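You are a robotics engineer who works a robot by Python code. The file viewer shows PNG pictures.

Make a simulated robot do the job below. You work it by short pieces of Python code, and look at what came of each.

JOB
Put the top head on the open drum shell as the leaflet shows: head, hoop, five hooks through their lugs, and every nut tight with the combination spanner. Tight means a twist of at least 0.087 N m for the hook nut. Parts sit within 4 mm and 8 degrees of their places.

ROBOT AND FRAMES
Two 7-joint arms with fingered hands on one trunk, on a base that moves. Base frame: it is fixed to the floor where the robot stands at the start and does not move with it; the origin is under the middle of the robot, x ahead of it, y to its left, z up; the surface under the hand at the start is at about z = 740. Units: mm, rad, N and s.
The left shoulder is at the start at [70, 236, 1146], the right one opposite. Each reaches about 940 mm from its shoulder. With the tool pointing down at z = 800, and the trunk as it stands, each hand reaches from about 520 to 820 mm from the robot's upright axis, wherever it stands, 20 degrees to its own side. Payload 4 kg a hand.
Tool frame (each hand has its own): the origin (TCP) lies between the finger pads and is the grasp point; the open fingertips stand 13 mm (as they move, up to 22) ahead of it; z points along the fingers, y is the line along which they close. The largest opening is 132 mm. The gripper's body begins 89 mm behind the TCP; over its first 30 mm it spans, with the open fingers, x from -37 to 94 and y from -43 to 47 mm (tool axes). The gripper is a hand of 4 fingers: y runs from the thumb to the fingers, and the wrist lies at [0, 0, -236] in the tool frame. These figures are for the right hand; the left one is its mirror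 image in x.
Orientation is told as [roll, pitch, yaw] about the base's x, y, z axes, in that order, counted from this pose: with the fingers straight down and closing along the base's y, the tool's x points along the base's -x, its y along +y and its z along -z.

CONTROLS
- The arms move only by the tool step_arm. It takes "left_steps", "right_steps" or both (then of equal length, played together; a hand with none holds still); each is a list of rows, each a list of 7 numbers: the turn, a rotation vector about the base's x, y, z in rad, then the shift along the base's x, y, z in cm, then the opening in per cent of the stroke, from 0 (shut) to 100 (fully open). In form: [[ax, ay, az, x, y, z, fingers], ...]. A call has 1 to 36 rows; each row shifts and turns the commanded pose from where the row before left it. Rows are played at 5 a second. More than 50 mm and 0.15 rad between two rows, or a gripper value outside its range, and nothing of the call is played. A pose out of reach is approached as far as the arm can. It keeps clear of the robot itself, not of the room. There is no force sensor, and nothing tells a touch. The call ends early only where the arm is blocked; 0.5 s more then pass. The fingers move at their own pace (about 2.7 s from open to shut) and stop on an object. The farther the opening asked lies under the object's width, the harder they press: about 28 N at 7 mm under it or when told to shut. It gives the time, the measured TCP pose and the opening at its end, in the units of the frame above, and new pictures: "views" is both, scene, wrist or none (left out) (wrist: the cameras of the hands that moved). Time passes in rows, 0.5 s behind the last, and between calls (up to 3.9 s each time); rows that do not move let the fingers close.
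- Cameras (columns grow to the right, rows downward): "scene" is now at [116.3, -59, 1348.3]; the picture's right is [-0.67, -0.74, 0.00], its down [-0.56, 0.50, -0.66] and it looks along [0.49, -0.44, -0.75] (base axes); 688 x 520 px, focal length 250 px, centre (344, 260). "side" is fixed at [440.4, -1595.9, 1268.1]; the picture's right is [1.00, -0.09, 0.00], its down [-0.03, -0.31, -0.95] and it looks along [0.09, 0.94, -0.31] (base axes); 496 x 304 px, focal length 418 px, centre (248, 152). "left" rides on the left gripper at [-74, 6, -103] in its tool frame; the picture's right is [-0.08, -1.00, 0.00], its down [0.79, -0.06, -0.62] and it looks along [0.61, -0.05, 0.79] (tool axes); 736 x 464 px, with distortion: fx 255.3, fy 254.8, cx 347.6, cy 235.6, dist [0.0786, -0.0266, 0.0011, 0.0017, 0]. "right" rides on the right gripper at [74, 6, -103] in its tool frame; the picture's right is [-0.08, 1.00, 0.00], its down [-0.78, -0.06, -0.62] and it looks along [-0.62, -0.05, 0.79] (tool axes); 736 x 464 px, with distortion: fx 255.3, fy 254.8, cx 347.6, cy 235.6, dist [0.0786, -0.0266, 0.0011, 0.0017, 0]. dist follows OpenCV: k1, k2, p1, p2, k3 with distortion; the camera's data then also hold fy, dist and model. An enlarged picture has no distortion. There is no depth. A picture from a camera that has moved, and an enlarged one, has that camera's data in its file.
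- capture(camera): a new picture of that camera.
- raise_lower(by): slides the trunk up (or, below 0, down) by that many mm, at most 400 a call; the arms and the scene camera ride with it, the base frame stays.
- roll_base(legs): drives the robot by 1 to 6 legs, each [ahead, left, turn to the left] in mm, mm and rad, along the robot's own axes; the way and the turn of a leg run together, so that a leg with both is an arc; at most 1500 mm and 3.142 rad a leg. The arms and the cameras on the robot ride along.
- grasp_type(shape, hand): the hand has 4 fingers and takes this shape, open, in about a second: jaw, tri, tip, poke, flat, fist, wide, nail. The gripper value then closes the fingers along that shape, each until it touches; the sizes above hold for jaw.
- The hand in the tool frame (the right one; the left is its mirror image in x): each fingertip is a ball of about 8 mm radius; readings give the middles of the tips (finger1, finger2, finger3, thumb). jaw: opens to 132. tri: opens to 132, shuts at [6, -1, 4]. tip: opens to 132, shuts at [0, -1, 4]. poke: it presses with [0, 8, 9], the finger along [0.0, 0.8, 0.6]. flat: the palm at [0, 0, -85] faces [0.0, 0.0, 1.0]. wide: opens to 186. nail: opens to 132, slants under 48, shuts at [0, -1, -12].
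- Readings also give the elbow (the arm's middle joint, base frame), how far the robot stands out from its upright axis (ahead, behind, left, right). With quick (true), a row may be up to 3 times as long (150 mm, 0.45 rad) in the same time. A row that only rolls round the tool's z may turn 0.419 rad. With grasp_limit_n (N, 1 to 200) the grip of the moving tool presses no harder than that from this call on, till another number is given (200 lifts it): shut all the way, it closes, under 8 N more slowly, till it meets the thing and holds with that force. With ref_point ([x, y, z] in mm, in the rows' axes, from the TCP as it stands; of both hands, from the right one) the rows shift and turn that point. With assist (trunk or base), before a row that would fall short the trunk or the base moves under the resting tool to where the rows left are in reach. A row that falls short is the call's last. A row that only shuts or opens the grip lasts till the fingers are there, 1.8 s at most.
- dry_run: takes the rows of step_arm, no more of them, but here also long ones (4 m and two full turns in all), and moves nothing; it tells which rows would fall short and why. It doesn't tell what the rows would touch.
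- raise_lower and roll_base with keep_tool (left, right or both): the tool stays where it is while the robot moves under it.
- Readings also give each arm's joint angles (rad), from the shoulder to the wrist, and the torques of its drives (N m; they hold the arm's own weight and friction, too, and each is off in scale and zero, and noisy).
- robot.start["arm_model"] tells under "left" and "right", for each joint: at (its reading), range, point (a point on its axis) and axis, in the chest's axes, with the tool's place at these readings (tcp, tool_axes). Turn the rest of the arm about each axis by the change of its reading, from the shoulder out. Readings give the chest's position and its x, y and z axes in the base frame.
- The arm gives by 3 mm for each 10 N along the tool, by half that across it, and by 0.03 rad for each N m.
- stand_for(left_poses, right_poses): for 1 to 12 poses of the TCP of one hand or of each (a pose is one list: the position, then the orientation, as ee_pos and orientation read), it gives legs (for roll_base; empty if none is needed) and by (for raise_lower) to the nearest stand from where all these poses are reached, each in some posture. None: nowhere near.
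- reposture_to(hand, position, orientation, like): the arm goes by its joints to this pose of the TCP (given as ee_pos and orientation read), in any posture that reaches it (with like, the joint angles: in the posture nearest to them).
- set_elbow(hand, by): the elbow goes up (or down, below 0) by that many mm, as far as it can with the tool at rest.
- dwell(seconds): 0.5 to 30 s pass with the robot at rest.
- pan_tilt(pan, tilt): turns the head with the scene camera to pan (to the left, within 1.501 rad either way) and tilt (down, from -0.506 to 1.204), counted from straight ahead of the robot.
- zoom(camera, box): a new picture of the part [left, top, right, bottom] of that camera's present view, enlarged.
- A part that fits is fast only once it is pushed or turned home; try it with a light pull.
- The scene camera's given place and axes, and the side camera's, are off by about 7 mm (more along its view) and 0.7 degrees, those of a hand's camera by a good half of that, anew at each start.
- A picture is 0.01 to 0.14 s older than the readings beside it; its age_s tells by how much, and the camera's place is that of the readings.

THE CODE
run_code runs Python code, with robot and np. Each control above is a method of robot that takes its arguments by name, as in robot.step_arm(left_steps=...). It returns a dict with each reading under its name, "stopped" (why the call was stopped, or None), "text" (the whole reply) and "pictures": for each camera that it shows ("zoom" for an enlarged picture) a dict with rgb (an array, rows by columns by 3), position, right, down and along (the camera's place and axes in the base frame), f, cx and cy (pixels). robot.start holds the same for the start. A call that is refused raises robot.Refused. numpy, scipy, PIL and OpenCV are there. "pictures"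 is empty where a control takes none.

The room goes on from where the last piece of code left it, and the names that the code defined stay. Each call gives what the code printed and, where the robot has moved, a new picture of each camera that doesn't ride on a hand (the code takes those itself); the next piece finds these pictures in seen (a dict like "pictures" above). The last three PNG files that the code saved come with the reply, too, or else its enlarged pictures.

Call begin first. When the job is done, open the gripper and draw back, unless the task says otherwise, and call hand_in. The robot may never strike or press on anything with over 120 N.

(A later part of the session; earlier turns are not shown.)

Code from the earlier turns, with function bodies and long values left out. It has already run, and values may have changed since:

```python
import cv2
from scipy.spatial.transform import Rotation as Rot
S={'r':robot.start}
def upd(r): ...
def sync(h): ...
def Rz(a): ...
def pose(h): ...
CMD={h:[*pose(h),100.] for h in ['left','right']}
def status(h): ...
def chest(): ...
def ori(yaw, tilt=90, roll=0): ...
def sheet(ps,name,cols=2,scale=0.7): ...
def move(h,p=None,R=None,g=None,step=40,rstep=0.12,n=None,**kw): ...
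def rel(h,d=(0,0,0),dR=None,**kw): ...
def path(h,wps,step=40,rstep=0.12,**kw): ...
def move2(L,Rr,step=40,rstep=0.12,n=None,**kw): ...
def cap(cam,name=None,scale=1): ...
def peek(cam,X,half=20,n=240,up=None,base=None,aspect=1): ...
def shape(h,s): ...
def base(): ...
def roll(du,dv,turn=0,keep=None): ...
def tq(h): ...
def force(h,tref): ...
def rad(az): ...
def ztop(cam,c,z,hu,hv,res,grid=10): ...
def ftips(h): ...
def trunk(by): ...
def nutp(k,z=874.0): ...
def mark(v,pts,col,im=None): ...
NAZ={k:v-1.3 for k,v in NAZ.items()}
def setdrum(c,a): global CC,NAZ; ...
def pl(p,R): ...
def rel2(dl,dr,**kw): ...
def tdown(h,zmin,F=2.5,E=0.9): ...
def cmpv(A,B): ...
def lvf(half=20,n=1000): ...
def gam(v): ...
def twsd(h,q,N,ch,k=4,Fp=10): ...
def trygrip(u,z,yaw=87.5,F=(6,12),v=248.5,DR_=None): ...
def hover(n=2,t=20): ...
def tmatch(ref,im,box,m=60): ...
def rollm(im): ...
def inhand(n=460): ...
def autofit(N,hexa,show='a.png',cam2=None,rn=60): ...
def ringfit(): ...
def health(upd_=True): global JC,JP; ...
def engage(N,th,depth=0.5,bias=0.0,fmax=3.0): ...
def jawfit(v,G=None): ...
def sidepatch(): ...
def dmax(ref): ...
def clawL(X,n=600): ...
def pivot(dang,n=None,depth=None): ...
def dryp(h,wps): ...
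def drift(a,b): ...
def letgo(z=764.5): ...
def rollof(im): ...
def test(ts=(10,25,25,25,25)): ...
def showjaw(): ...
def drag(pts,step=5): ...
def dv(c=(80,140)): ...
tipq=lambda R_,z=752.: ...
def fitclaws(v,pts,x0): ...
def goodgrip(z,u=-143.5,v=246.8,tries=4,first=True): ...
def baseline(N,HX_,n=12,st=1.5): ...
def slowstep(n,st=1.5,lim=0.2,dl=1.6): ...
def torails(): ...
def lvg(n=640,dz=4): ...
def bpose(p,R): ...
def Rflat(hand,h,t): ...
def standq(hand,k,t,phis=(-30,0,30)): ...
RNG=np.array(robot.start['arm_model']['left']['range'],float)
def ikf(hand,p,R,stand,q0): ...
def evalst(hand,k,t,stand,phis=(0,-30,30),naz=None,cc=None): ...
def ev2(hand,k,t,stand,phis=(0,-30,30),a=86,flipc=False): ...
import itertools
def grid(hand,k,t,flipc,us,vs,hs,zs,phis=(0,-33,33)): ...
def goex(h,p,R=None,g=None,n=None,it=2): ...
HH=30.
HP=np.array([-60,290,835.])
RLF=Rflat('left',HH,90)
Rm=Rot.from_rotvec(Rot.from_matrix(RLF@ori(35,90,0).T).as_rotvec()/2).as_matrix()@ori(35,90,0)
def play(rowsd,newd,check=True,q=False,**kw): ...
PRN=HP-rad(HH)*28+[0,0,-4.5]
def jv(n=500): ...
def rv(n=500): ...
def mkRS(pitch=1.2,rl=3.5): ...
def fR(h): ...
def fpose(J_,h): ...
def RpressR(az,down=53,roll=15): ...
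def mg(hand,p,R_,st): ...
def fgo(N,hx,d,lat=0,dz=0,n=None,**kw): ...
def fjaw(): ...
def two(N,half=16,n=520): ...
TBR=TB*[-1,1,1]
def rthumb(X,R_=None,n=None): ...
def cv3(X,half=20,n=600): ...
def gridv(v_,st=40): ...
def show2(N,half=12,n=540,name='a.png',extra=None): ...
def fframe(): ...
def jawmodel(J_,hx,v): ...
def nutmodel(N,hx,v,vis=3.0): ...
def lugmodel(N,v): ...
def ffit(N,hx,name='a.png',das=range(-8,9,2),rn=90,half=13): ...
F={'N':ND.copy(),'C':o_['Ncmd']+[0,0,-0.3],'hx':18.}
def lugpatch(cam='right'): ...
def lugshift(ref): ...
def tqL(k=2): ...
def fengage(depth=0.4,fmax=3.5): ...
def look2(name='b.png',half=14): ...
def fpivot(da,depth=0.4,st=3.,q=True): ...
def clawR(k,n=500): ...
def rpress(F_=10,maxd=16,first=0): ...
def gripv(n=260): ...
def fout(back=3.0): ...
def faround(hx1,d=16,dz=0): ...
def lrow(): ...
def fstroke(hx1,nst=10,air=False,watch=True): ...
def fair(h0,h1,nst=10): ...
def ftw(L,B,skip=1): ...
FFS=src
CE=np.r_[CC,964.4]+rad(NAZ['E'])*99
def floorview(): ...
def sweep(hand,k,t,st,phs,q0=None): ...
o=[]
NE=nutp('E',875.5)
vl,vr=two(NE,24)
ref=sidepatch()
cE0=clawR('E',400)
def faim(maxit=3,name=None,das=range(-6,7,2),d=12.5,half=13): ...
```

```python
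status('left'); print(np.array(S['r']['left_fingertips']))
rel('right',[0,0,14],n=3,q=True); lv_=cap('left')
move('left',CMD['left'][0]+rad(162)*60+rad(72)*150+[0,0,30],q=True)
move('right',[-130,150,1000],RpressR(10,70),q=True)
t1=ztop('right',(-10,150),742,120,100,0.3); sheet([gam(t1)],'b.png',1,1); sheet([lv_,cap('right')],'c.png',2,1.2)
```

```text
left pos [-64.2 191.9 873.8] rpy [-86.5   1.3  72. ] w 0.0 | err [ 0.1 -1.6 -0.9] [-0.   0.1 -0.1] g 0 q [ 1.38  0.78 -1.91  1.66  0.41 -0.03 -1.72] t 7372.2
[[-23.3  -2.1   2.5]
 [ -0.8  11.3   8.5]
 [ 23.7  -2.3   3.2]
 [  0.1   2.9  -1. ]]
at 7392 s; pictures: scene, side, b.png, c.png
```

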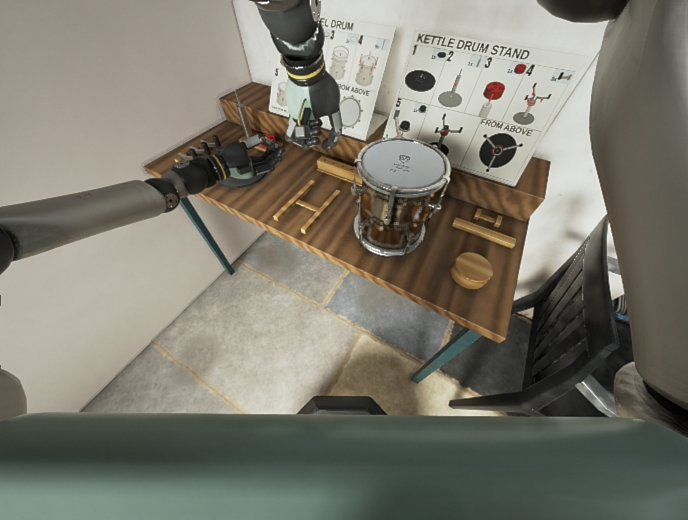

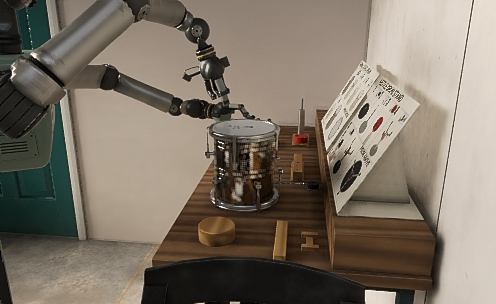

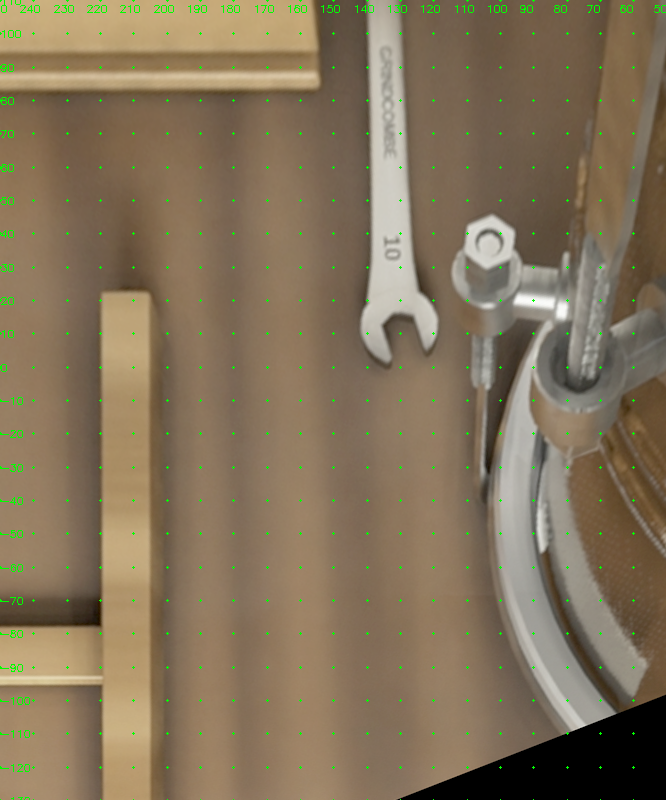

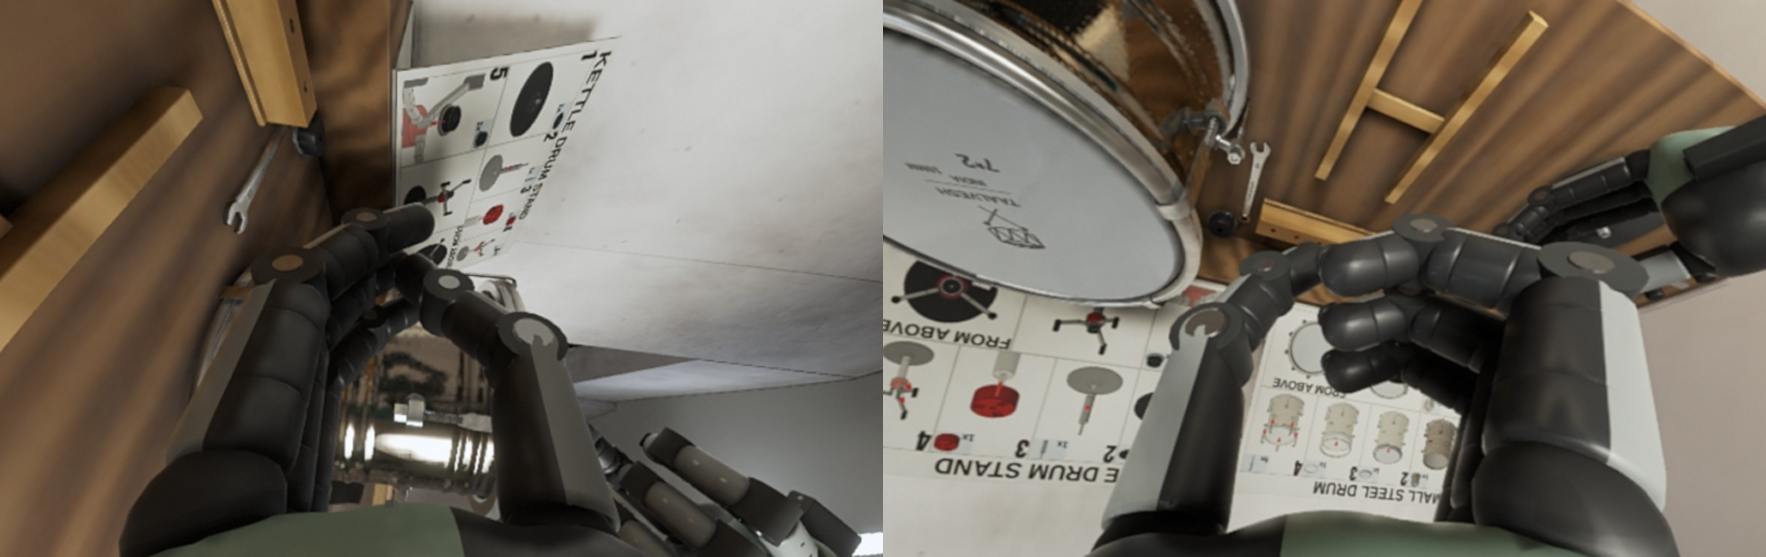

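```python
path('right',[([-140,60,1060],ori(40,90,0),None,None),([-150,-260,1040],ori(90,90,0),None,None)],rstep=0.15,q=True)
rel('left',g=30,n=1,q=True)
path('left',[([-130,330,980],Rot.from_rotvec(Rot.from_matrix(CMD['left'][1]@ori(60,90,0).T).as_rotvec()/2).as_matrix()@ori(60,90,0),None,None),([-200,170,1020],ori(35,90,0),None,None)],rstep=0.15,q=True)
roll(0,0,-20); b0=base()[0]; roll(-585-b0[0],45-b0[1]); trunk(1150-chest()[0][2])
shape('left','nail'); shape('right','nail')
move2(([30,190,1000],ori(10,90,0),14),(None,None,16),q=True); rel('left',n=3,q=True)
move('left',[68,160,840])
t1=ztop('left',(70,150),742,110,100,0.25); sheet([gam(t1)],'b.png',1,1); sheet([cap('left')],'c.png',1,1.5); print(ftips('left').round(1))
```

```text
base (array([-657.284, -204.674]), np.float64(9.768930406980537))
left pos [-101.1  -13.1 1019.9] rpy [ 0.2  0.2 15. ] w 39.3 | err [0. 0. 0.] [0. 0. 0.] g 30 q [ 2.44  0.09 -2.34  1.35 -1.16  0.98 -1.93] t 7405.3
right pos [-199.7 -431.  1039.8] rpy [ 0.  -0.2 69.9] w 0.0 | err [0. 0. 0.] [0. 0. 0.] g 100 q [ 2.91  0.76 -2.47  2.05 -1.4   0.83 -0.11] t 7405.3
base (array([-589.172,   45.649]), np.float64(9.826226186493619))
left pos [ -26.9  235.1 1019.6] rpy [ 0.2  0.2 15. ] w 39.3 | err [0. 0. 0.] [0. 0. 0.] g 30 q [ 2.44  0.09 -2.34  1.36 -1.16  0.98 -1.93] t 7407.6
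right pos [-126.6 -183.4 1039.2] rpy [ 0.  -0.2 69.9] w 0.0 | err [0. 0. 0.] [0. 0. 0.] g 100 q [ 2.91  0.76 -2.47  2.05 -1.4   0.83 -0.11] t 7407.6
left pos [ -27.   233.2 1085.5] rpy [ 0.2  0.2 15. ] w 39.3 | err [0. 0. 0.] [0. 0. 0.] g 30 q [ 2.44  0.09 -2.34  1.35 -1.16  0.98 -1.93] t 7409.0
right pos [-127.2 -184.4 1104.1] rpy [ 0.  -0.2 69.9] w 0.0 | err [0. 0. 0.] [0. 0. 0.] g 100 q [ 2.91  0.76 -2.46  2.05 -1.4   0.83 -0.11] t 7409.0
chest [-583.41    47.369 1149.7  ]
left pos [ 65.8 161.8 840.6] rpy [ 0.  -0.2 10. ] w 17.6 | err [-2.2  1.8  0.6] [ 0.  -0.2 -0. ] g 14 q [ 1.81 -0.19 -2.31  0.8  -1.12  0.7  -2.08] t 7415.7
[[ 70.8 266.9 851.3]
 [ 63.3 178.9 851.1]
 [ 25.7 254.8 849.1]
 [ 68.1 143.9 853.4]]
at 7416 s; pictures: scene, side, b.png, c.png
```

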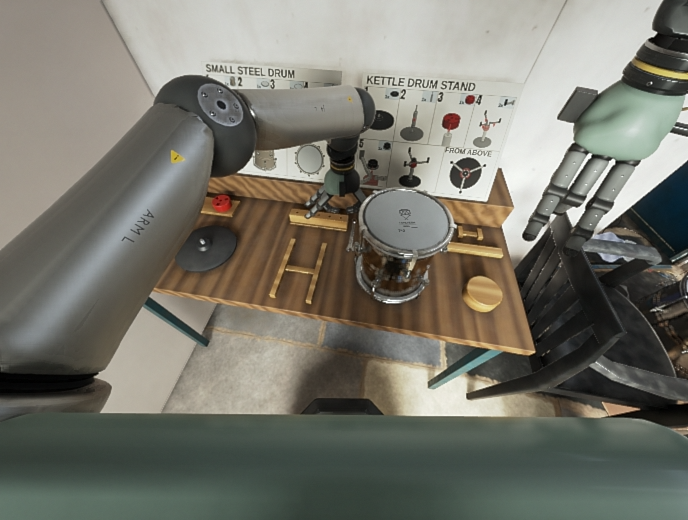

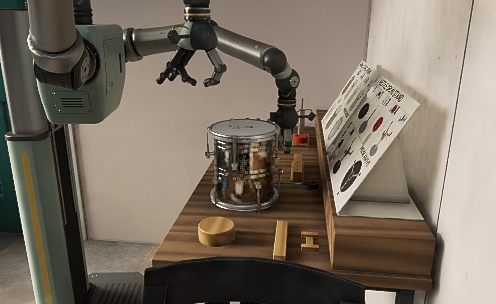

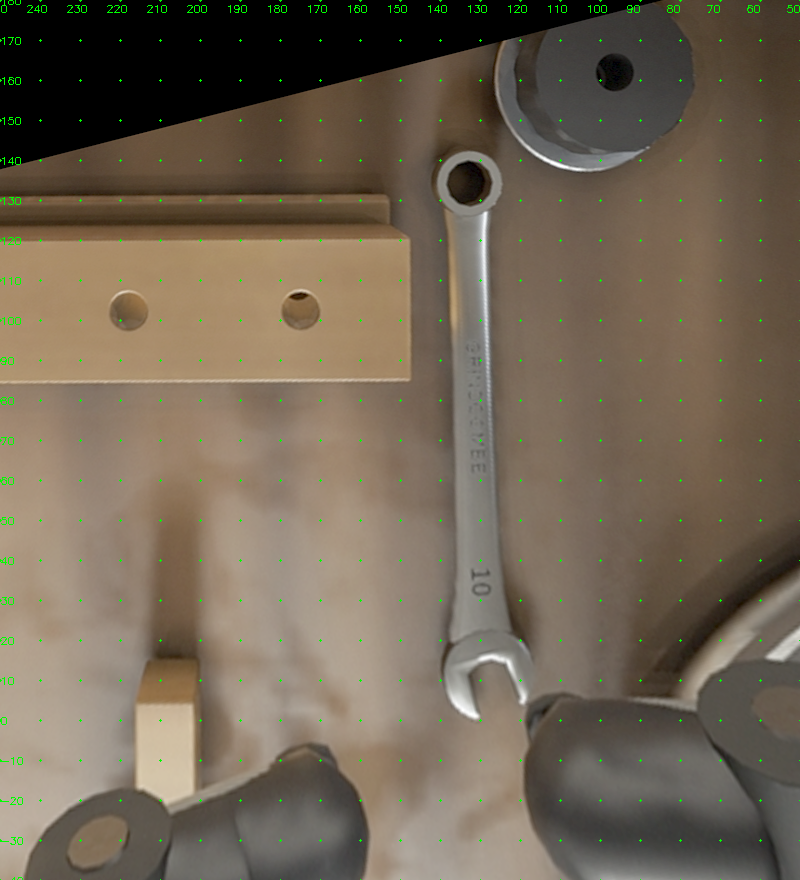

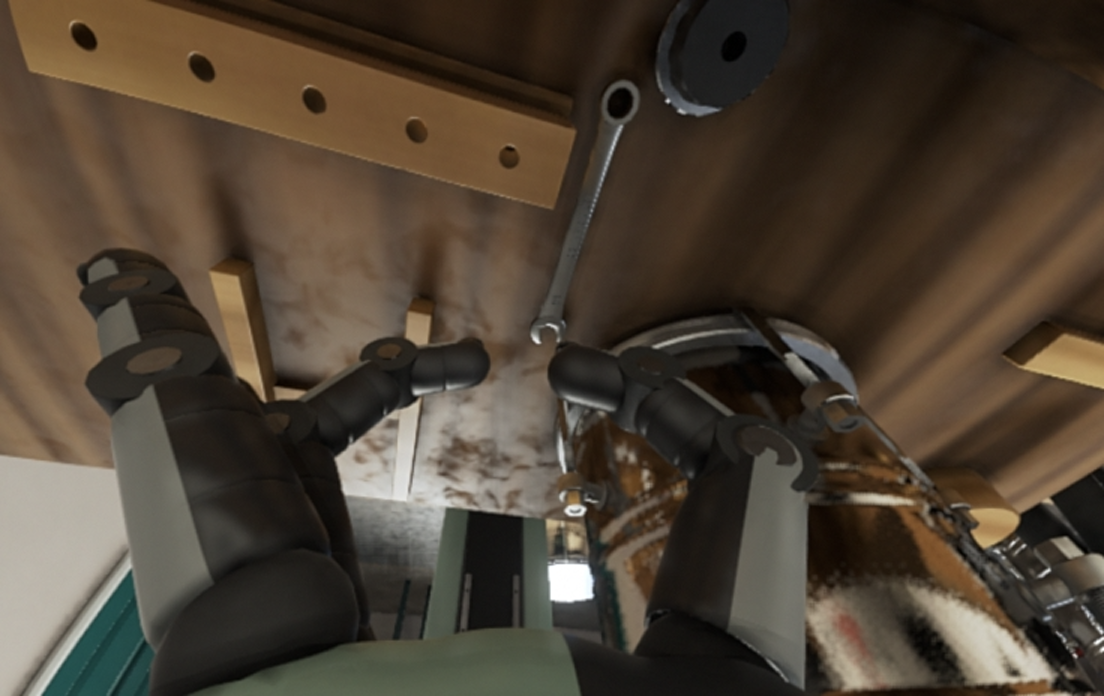

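```python
ref=sidepatch()
print(goex('left',[69,140,790],ori(9,90,0))); OFFL=CMD['left'][0]-pose('left')[0]; t1_=tq('left')
move('left',np.array([69,131,772])+OFFL,n=3,q=True); print(force('left',t1_).round(1),dmax(ref)[0]); t1_=tq('left')
for z_ in (755,745,739.5):
    move('left',np.array([69,130.8,z_])+OFFL,n=2,q=True); f_=force('left',t1_); print(pose('left')[0].round(1),f_.round(1),dmax(ref)[0])
    assert np.linalg.norm(f_)<6
t1_=tq('left')
for i in range(7):
    rel('left',[0,0,-1.0],n=1,q=True); f_=force('left',t1_); print(pose('left')[0].round(1),f_.round(1))
    if f_[2]>4.0 and pose('left')[0][2]<738: break
c0=cap('left')
rel('left',g=0,n=1,grasp_limit_n=5,q=True); rel('left',n=5); 
rel('left',[0,0,16],n=3); b_=cap('left'); sheet([c0,b_],'c.png',2,1.3)
```

```text
[ 69.1 139.6 790.9]
[ 0.3  0.7 -0.4] 0.0
[ 68.  130.7 754.8] [-0.3 -0.3 -1.2] 0.0
[ 68.6 131.4 744.1] [-0.4  0.2 -0.7] 0.0
[ 68.6 131.5 738.3] [-1.  -0.1  0.3] 0.0
[ 68.9 130.  737.1] [1.  0.3 0.2]
[ 69.  130.  737.2] [ 0.8 -0.4  0.6]
[ 69.1 129.9 736.6] [0.7 0.8 2.2]
[ 69.2 129.8 736.6] [-0.3 -0.8  7. ]
left pos [ 70.1 131.6 736.6] rpy [0.9 0.  9.3] w 6.0 | err [0.4 3.3 1. ] [0.9 0.1 0.3] g 0 q [ 1.56 -0.36 -2.54  0.52 -0.96  0.78 -2.02] t 7425.8
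left pos [ 68.  129.3 751.9] rpy [0.1 0.  9.1] w 5.6 | err [-1.7  1.   0.3] [0.1 0.  0.1] g 0 q [ 1.6  -0.34 -2.48  0.57 -0.98  0.75 -2.02] t 7426.8
at 7427 s; pictures: scene, side, c.png
```

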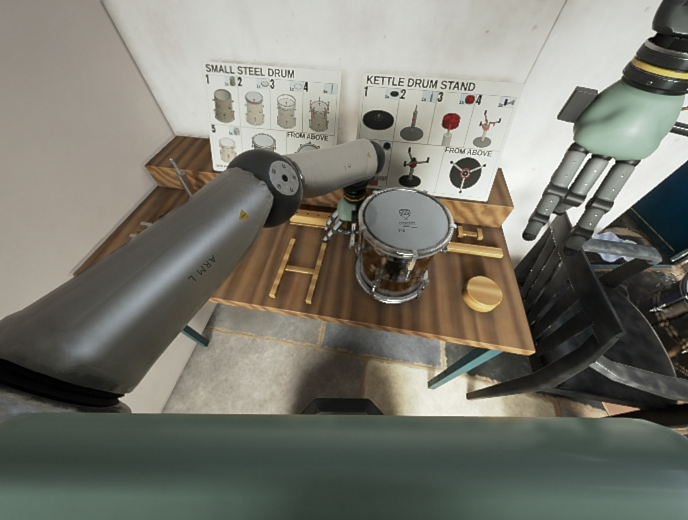

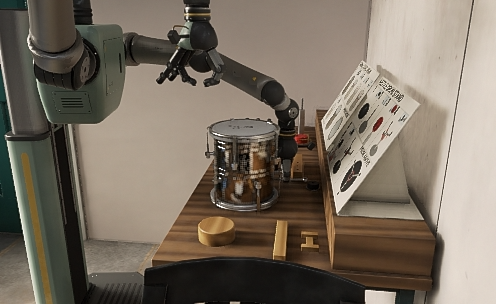

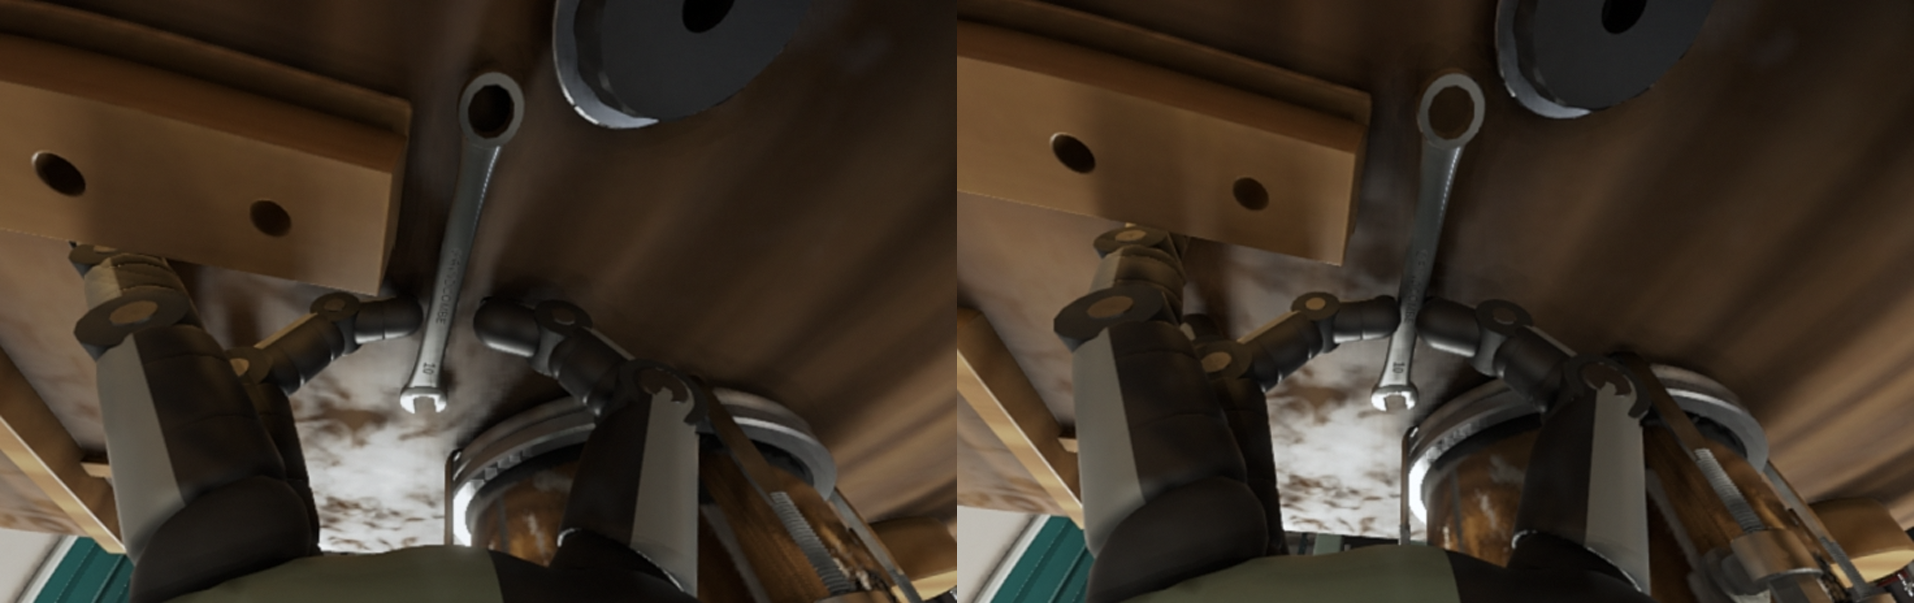

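```python
wp=[([69,132,795],None,None,3),([45,205,800],None,None,None),([10,250,795],ori(80,90,0),None,None),([-60,285,795],ori(180,90,0),None,None),([-143,258,785],ori(275,90,0),None,None),([-143,258,768],None,None,2)]
path('left',wp,step=35,rstep=0.15); tA=ztop('left',(-143,255),767,40,90,0.25)
print(goex('left',[-143,258,754],n=3,it=1))
rel('left',g=18,n=1,q=True); rel('left',[0,0,30],n=3,q=True); tB=ztop('left',(-143,255),759,40,90,0.25)
path('left',[([-143,280,860],ori(250,90,0),None,None),([-120,380,900],ori(150,90,0),None,None),([-100,450,920],ori(35,90,0),None,None)],rstep=0.15,q=True)
shape('left','jaw'); rel('left',g=20,n=1,q=True); rel('left',n=3,q=True)
path('left',[([-110,430,890],Rm,None,None),(HP+rad(HH+90)*170+[0,0,10],RLF,None,None)],q=True)
path('right',[([-170,0,1070],ori(90,90,0),None,None),([-160,220,1020],ori(90,90,0),None,None),([-143,257,790],ori(90,90,0),None,None)],rstep=0.15,q=True)
print(goex('right',[-143,257.5,775]))
t1=ztop('right',(-143,255),759,40,80,0.2); print(ftips('right').round(1)); sheet([tA,tB,t1],'b.png',1,1)
```

```text
left pos [-141.8  260.8  767.1] rpy [ -0.5   0.2 -84.9] w 5.5 | err [ 1.2  2.8 -0.9] [0.1 0.5 0.1] g 0 q [ 1.67  0.53 -1.93  1.88 -1.25 -0.01  2.83] t 7436.2
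[-143.2  258.6  753.5]
[-142.1  259.3  775.4]
[[-242.8  235.8  785. ]
 [-159.8  259.4  785.8]
 [-244.3  282.3  786.2]
 [-121.8  259.3  788.5]]
at 7461 s; pictures: scene, side, b.png
```

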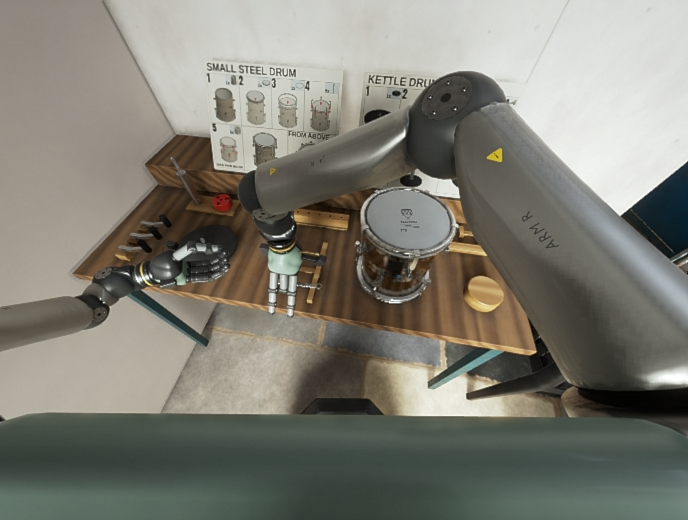

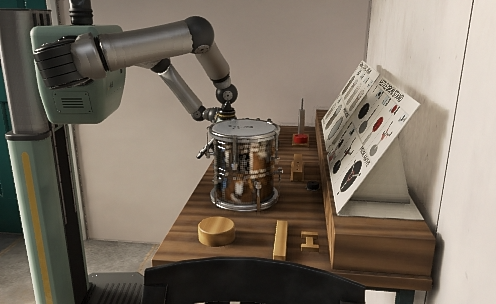

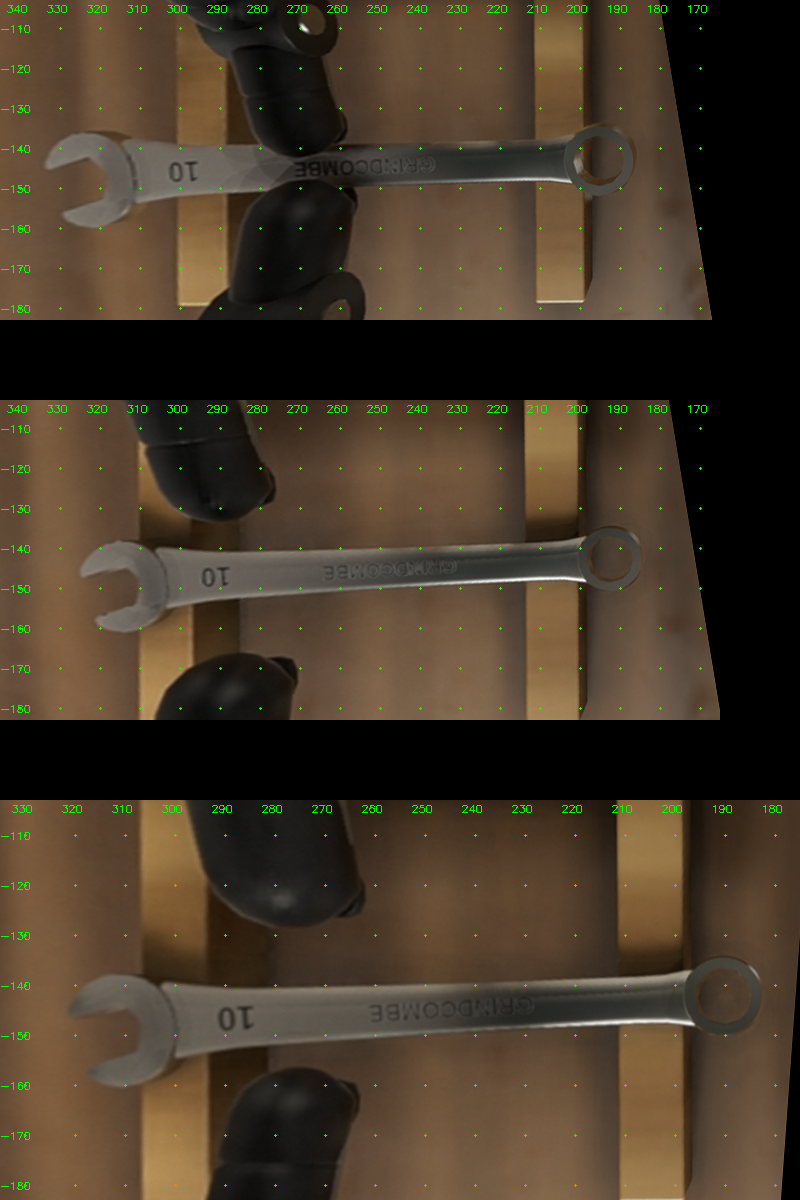

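```python
print(goex('right',[-144.4,255,752.3],ori(92.7,90,0),n=4))
rel('right',g=0,n=1,grasp_limit_n=5,q=True); rel('right',n=3,q=True); rel('right',[0,0,16],n=3); b_=cap('right')
assert 3<S['r']['right_grip_width']<8
path('right',[([-135,260,795],ori(100,90,0),None,None),([-110,268,815],ori(160,90,0),None,None),(PRN+[1,-0.5,-1.5],ori(HH+180,90,0),None,None)],rstep=0.14)
OFFL=np.array([-0.7,-0.3,1.9])
path('left',[(HP+rad(HH+90)*50+OFFL,None,None,None),(HP+rad(HH+90)*4.7+OFFL,None,None,4)])
def hoview():
    FL=ftips('left'); vr=peek('right',HP+rad(HH)*14,36,800,up=rad(HH)); vl=peek('left',HP,45,500,aspect=3)
    sheet([mark(vr,FL,(0,255,0),gam(vr))],'c.png',1,1); sheet([mark(vl,[HP+rad(HH)*k_ for k_ in (-86,-50,-23,0,23,38)],(255,0,0))],'b.png',1,1)
hoview()
```

```text
[-144.4  256.3  752.4]
right pos [-143.   255.5  769.5] rpy [ 0.2  0.1 92.5] w 4.4 | err [1.1 2.8 2.6] [-0.1  0.2 -0.2] g 0 q [ 1.78 -0.25 -2.08  1.37 -1.06  0.3   0.21] t 7466.8
right pos [-83.6 278.2 831.1] rpy [   0.1   -0.2 -150.4] w 4.2 | err [-0.4  2.7  2.1] [-0.2  0.2 -0.4] g 0 q [ 1.89 -0.34 -2.16  1.11 -1.05  0.56 -1.97] t 7471.2
left pos [-61.8 295.9 835.9] rpy [-90.4   0.1  30.2] w 26.8 | err [ 1.2  2.1 -1. ] [-0.4 -0.1  0.2] g 20 q [ 1.14  1.03 -2.02  1.58  0.64  0.7  -1.86] t 7473.5
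at 7473 s; pictures: scene, side, c.png, b.png
```

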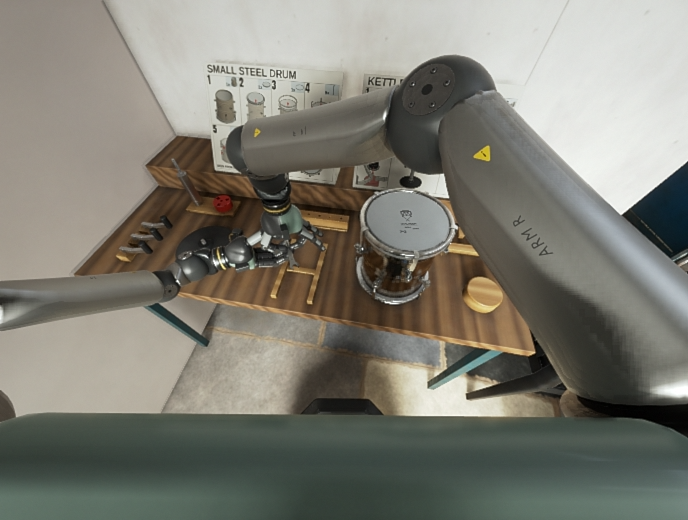

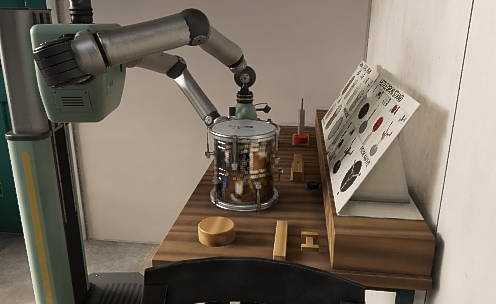

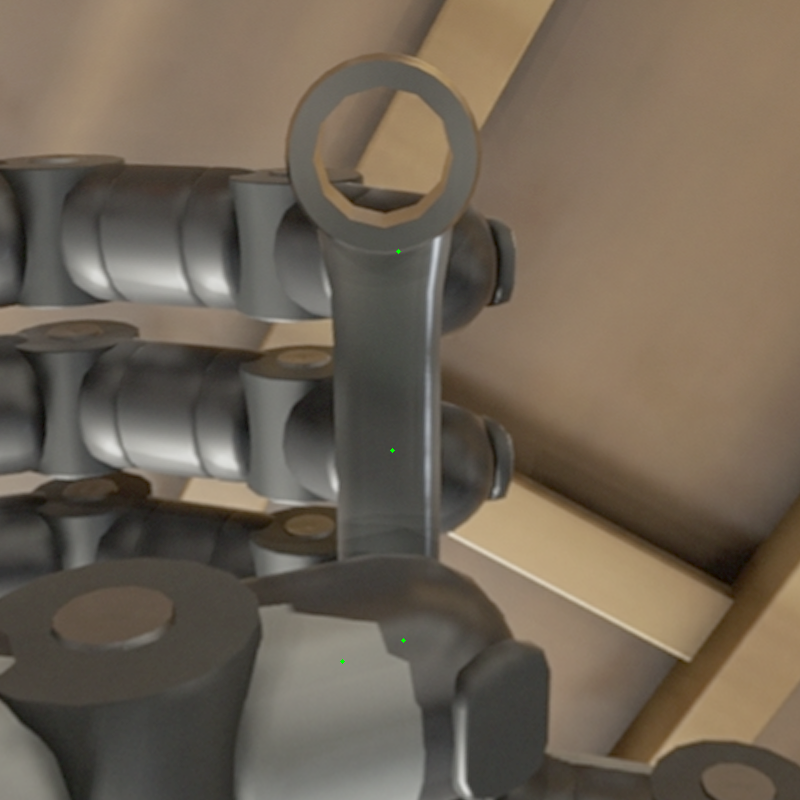

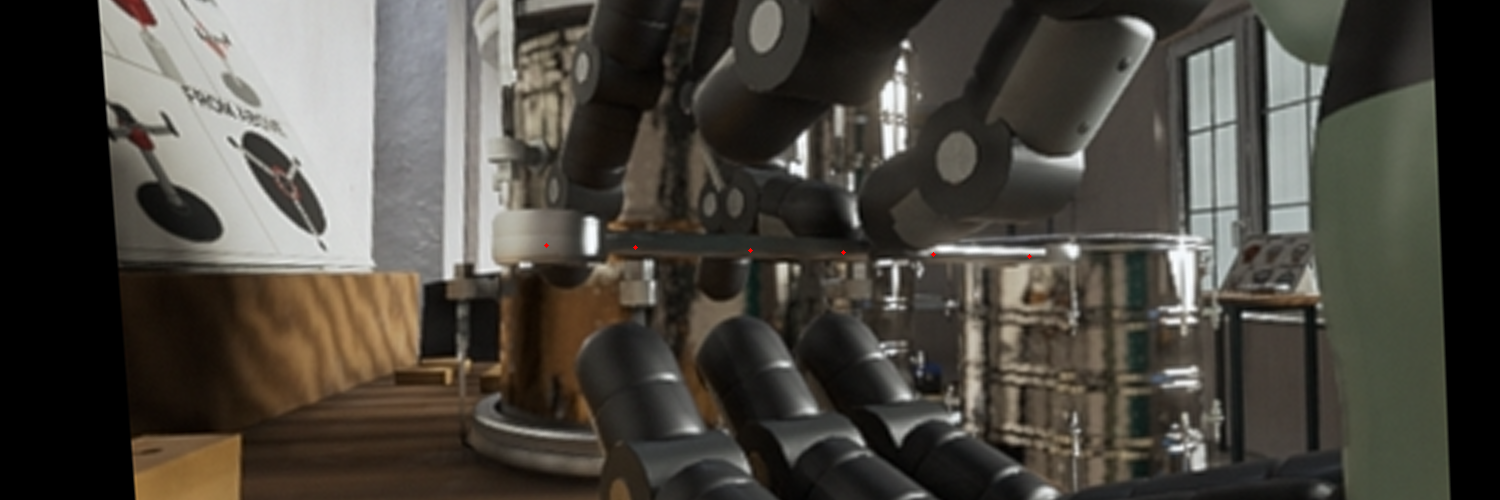

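```python
rel('left',rad(HH+90)*0.6+[0,0,-0.4],n=1,q=True)
rel('left',g=0,n=1,grasp_limit_n=11,q=True); rel('left',n=2,q=True)
assert S['r']['left_grip_width']<6
rel('right',g=14,n=1,q=True); rel('right',-rad(HH)*12+[0,0,25],n=3,q=True); T_GRIP=S['r']['time_s']
a_=peek('right',HP-rad(HH)*0,40,700,up=rad(HH))
p_,R_=pose('left'); Jg=p_+R_@np.array([85,1,4.5])
move('right',Jg-rad(HH)*55+[0,0,35]+rad(HH+90)*-6,q=True,g=60)
j1=jv(); r1=rv(); sheet([j1,r1],'a.png',2,1)
p_,R_=pose('left'); Jg=p_+R_@np.array([85,1,4.5]); vt=peek('right',Jg,20,700,up=rad(HH)); sheet([gam(a_),mark(vt,[Jg],(255,0,0),gam(vt))],'b.png',2,1)
print(np.array(S['r']['left_fingertips']), S['r']['left_grip_width'])
```

```text
[[-22.9   7.3   4.9]
 [  1.    7.5   5.2]
 [ 22.7   8.4   4.6]
 [  0.5  -8.7   2.9]] 0.3
at 7480 s; pictures: scene, side, a.png, b.png
```

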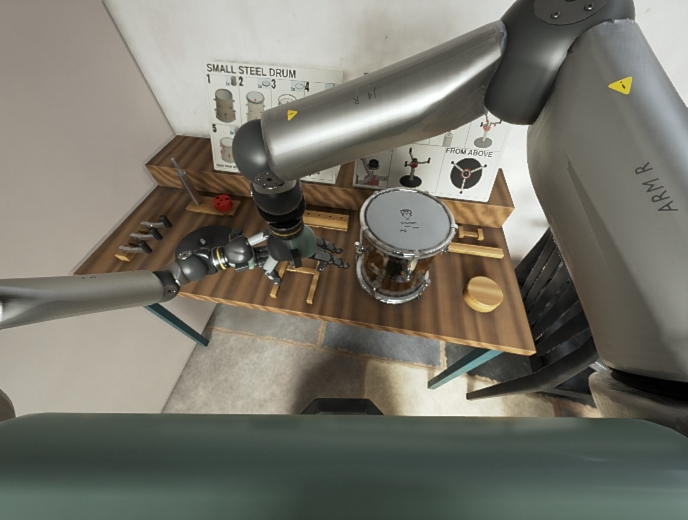

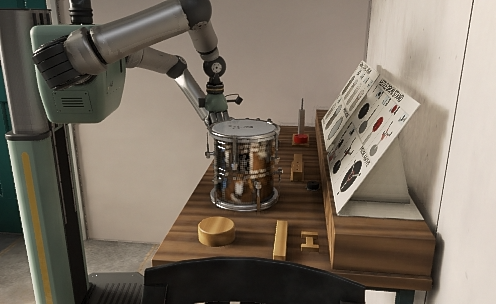

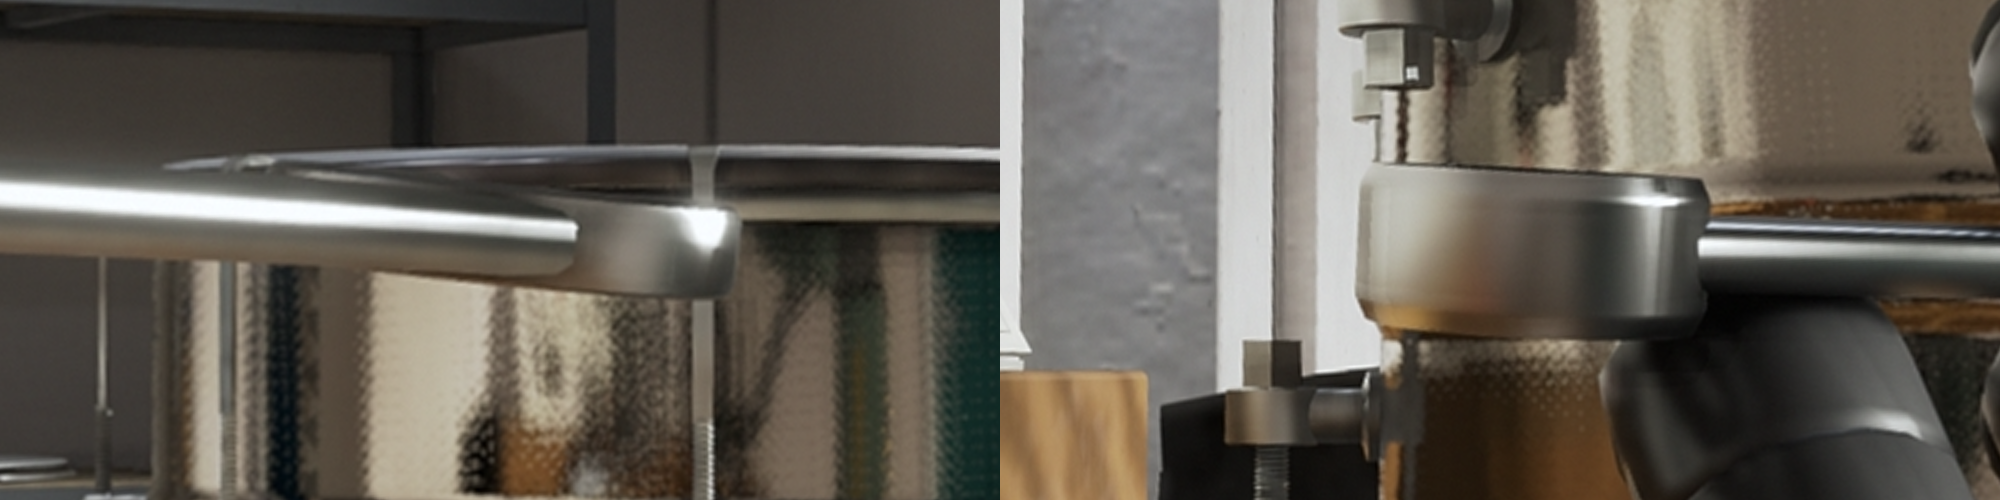

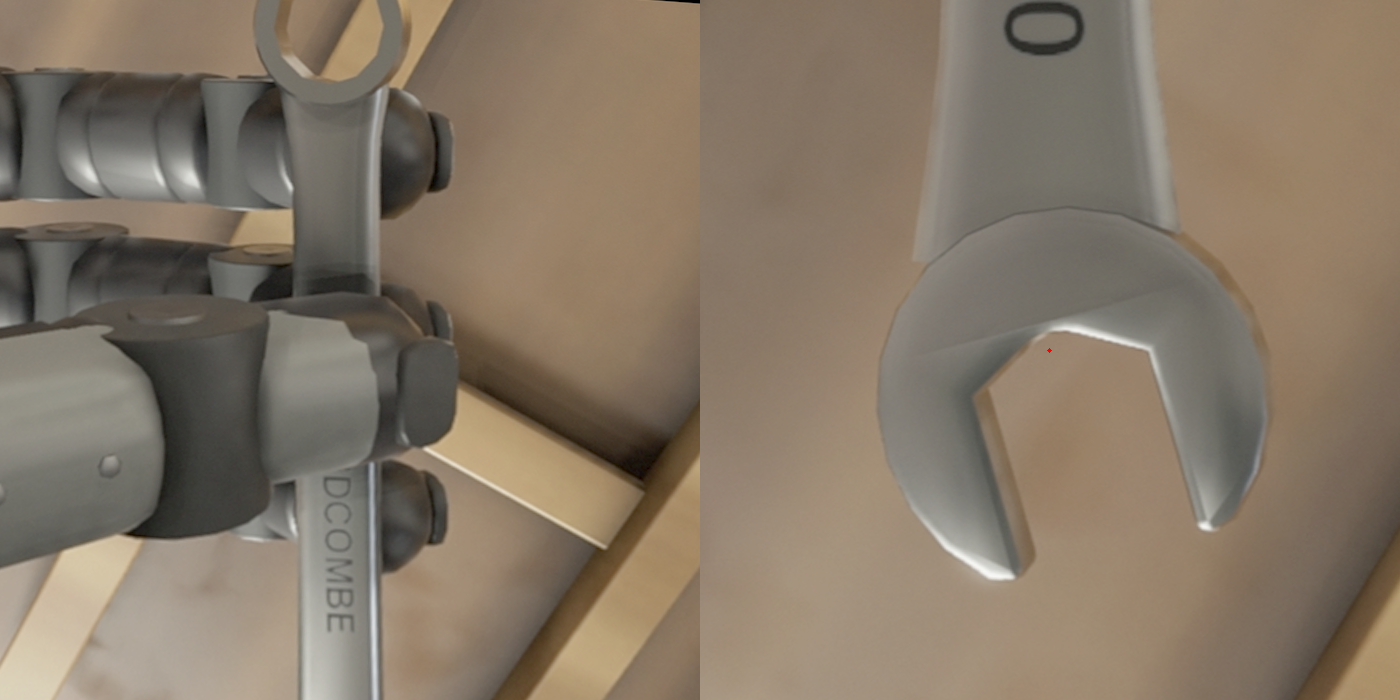

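```python
def gripc():
    p_,R_=pose('left'); o=[]
    for X_ in ([85,1,4.5],[-38,-1,4.5]):
        im=gam(peek('left',p_+R_@np.array(X_),9,270,up=-R_[:,1],aspect=2)).copy()
        for x_ in range(0,540,30):
            for y_ in range(15,270,30): cv2.circle(im,(x_,y_),1,(0,255,0),-1)
        o.append(im)
    im=np.hstack(o); cv2.putText(im,'%.0f s'%(S['r']['time_s']-T_GRIP),(5,20),0,0.6,(255,0,0),2); return im
GC=[gripc()]
JLF=np.array([89,0.1,5.1]); JOFF=-16.0; RSF=mkRS(0.5,5.5)
move2((CMD['left'][0]+[0,0,10],None),([-190,190,980],ori(180,90,0)),rstep=0.15,q=True)
move2((CMD['left'][0]+[0,20,90],fR(40)),([-140,110,1080],ori(120,90,0)),rstep=0.15,q=True)
move('right',[-60,60,1095],ori(30,90,0),rstep=0.15,q=True); shape('right','poke')
b0,h0=base(); d_=Rz(-h0-20)@np.r_[np.array([-660,-202])-b0,0]
r=upd(robot.roll_base(legs=[[0,0,float(np.radians(20))],[float(d_[0]),float(d_[1]),0.]])); print(r['stopped'],base()); sync('left'); sync('right')
trunk(1088-chest()[0][2]); GC.append(gripc())
pl_,Rl_=fpose(NE+rad(57.5)*55,57.5+JOFF); RPE=RpressR(10)
move2((pl_,Rl_),(CE+[-2,3.5,45]-RPE@TBR,RPE),rstep=0.15,q=True)
F.update(N=NE.copy(),C=NE.copy(),hx=57.5)
move2(fpose(NE+rad(57.5)*24,57.5+JOFF),(CE+[-2,3.5,17]-RPE@TBR,RPE),n=3)
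GC.append(gripc()); sheet(GC,'c.png',1,1.2)
exec(FFS.replace('rn=90','rn=120')); o_=ffit(NE,54,'a.png',half=19); sheet(cv3(CE),'b.png',3,1)
```

```text
None (array([-656.189, -202.271]), np.float64(29.535974338993935))
left pos [-257.3  226.9  872.4] rpy [-84.6   0.5  60. ] w 0.3 | err [0. 0. 0.] [0. 0. 0.] g 0 q [ 1.45  1.31 -2.05  1.97  0.33  0.4  -1.88] t 7493.5
right pos [-166.6   -8.3 1033.4] rpy [-0.1  0.  50.2] w 0.0 | err [0. 0. 0.] [0. 0. 0.] g 100 q [ 2.48  0.21 -2.13  1.58 -1.26  0.87  0.9 ] t 7493.5
chest [-654.176 -201.199 1090.6  ]
left pos [-19.8 177.1 874.2] rpy [-84.3   0.6  41.7] w 0.3 | err [ 1.   0.3 -1.1] [0.1 0.2 0.1] g 0 q [ 1.37  0.51 -1.83  1.    0.28  0.85 -1.62] t 7497.6
right pos [-97.9  86.5 984.6] rpy [-10.9 -35.7  28.7] w 0.0 | err [-1.  -1.  -0.4] [ 0.2 -0.1  0.2] g 100 q [ 2.37 -0.01 -2.12  1.62 -1.22  0.15  1.62] t 7497.6
R jaw (-52, -52) 0.81 nut (16, 8) 0.95 hex 50 | L nut (-2, -4) 0.60 jaw (0, -23) res [-0.   0.1 -0.3 -0. ] | depth 31.3 lat -0.6 dz -0.5
at 7498 s; pictures: scene, side, c.png, a.png, b.png
```

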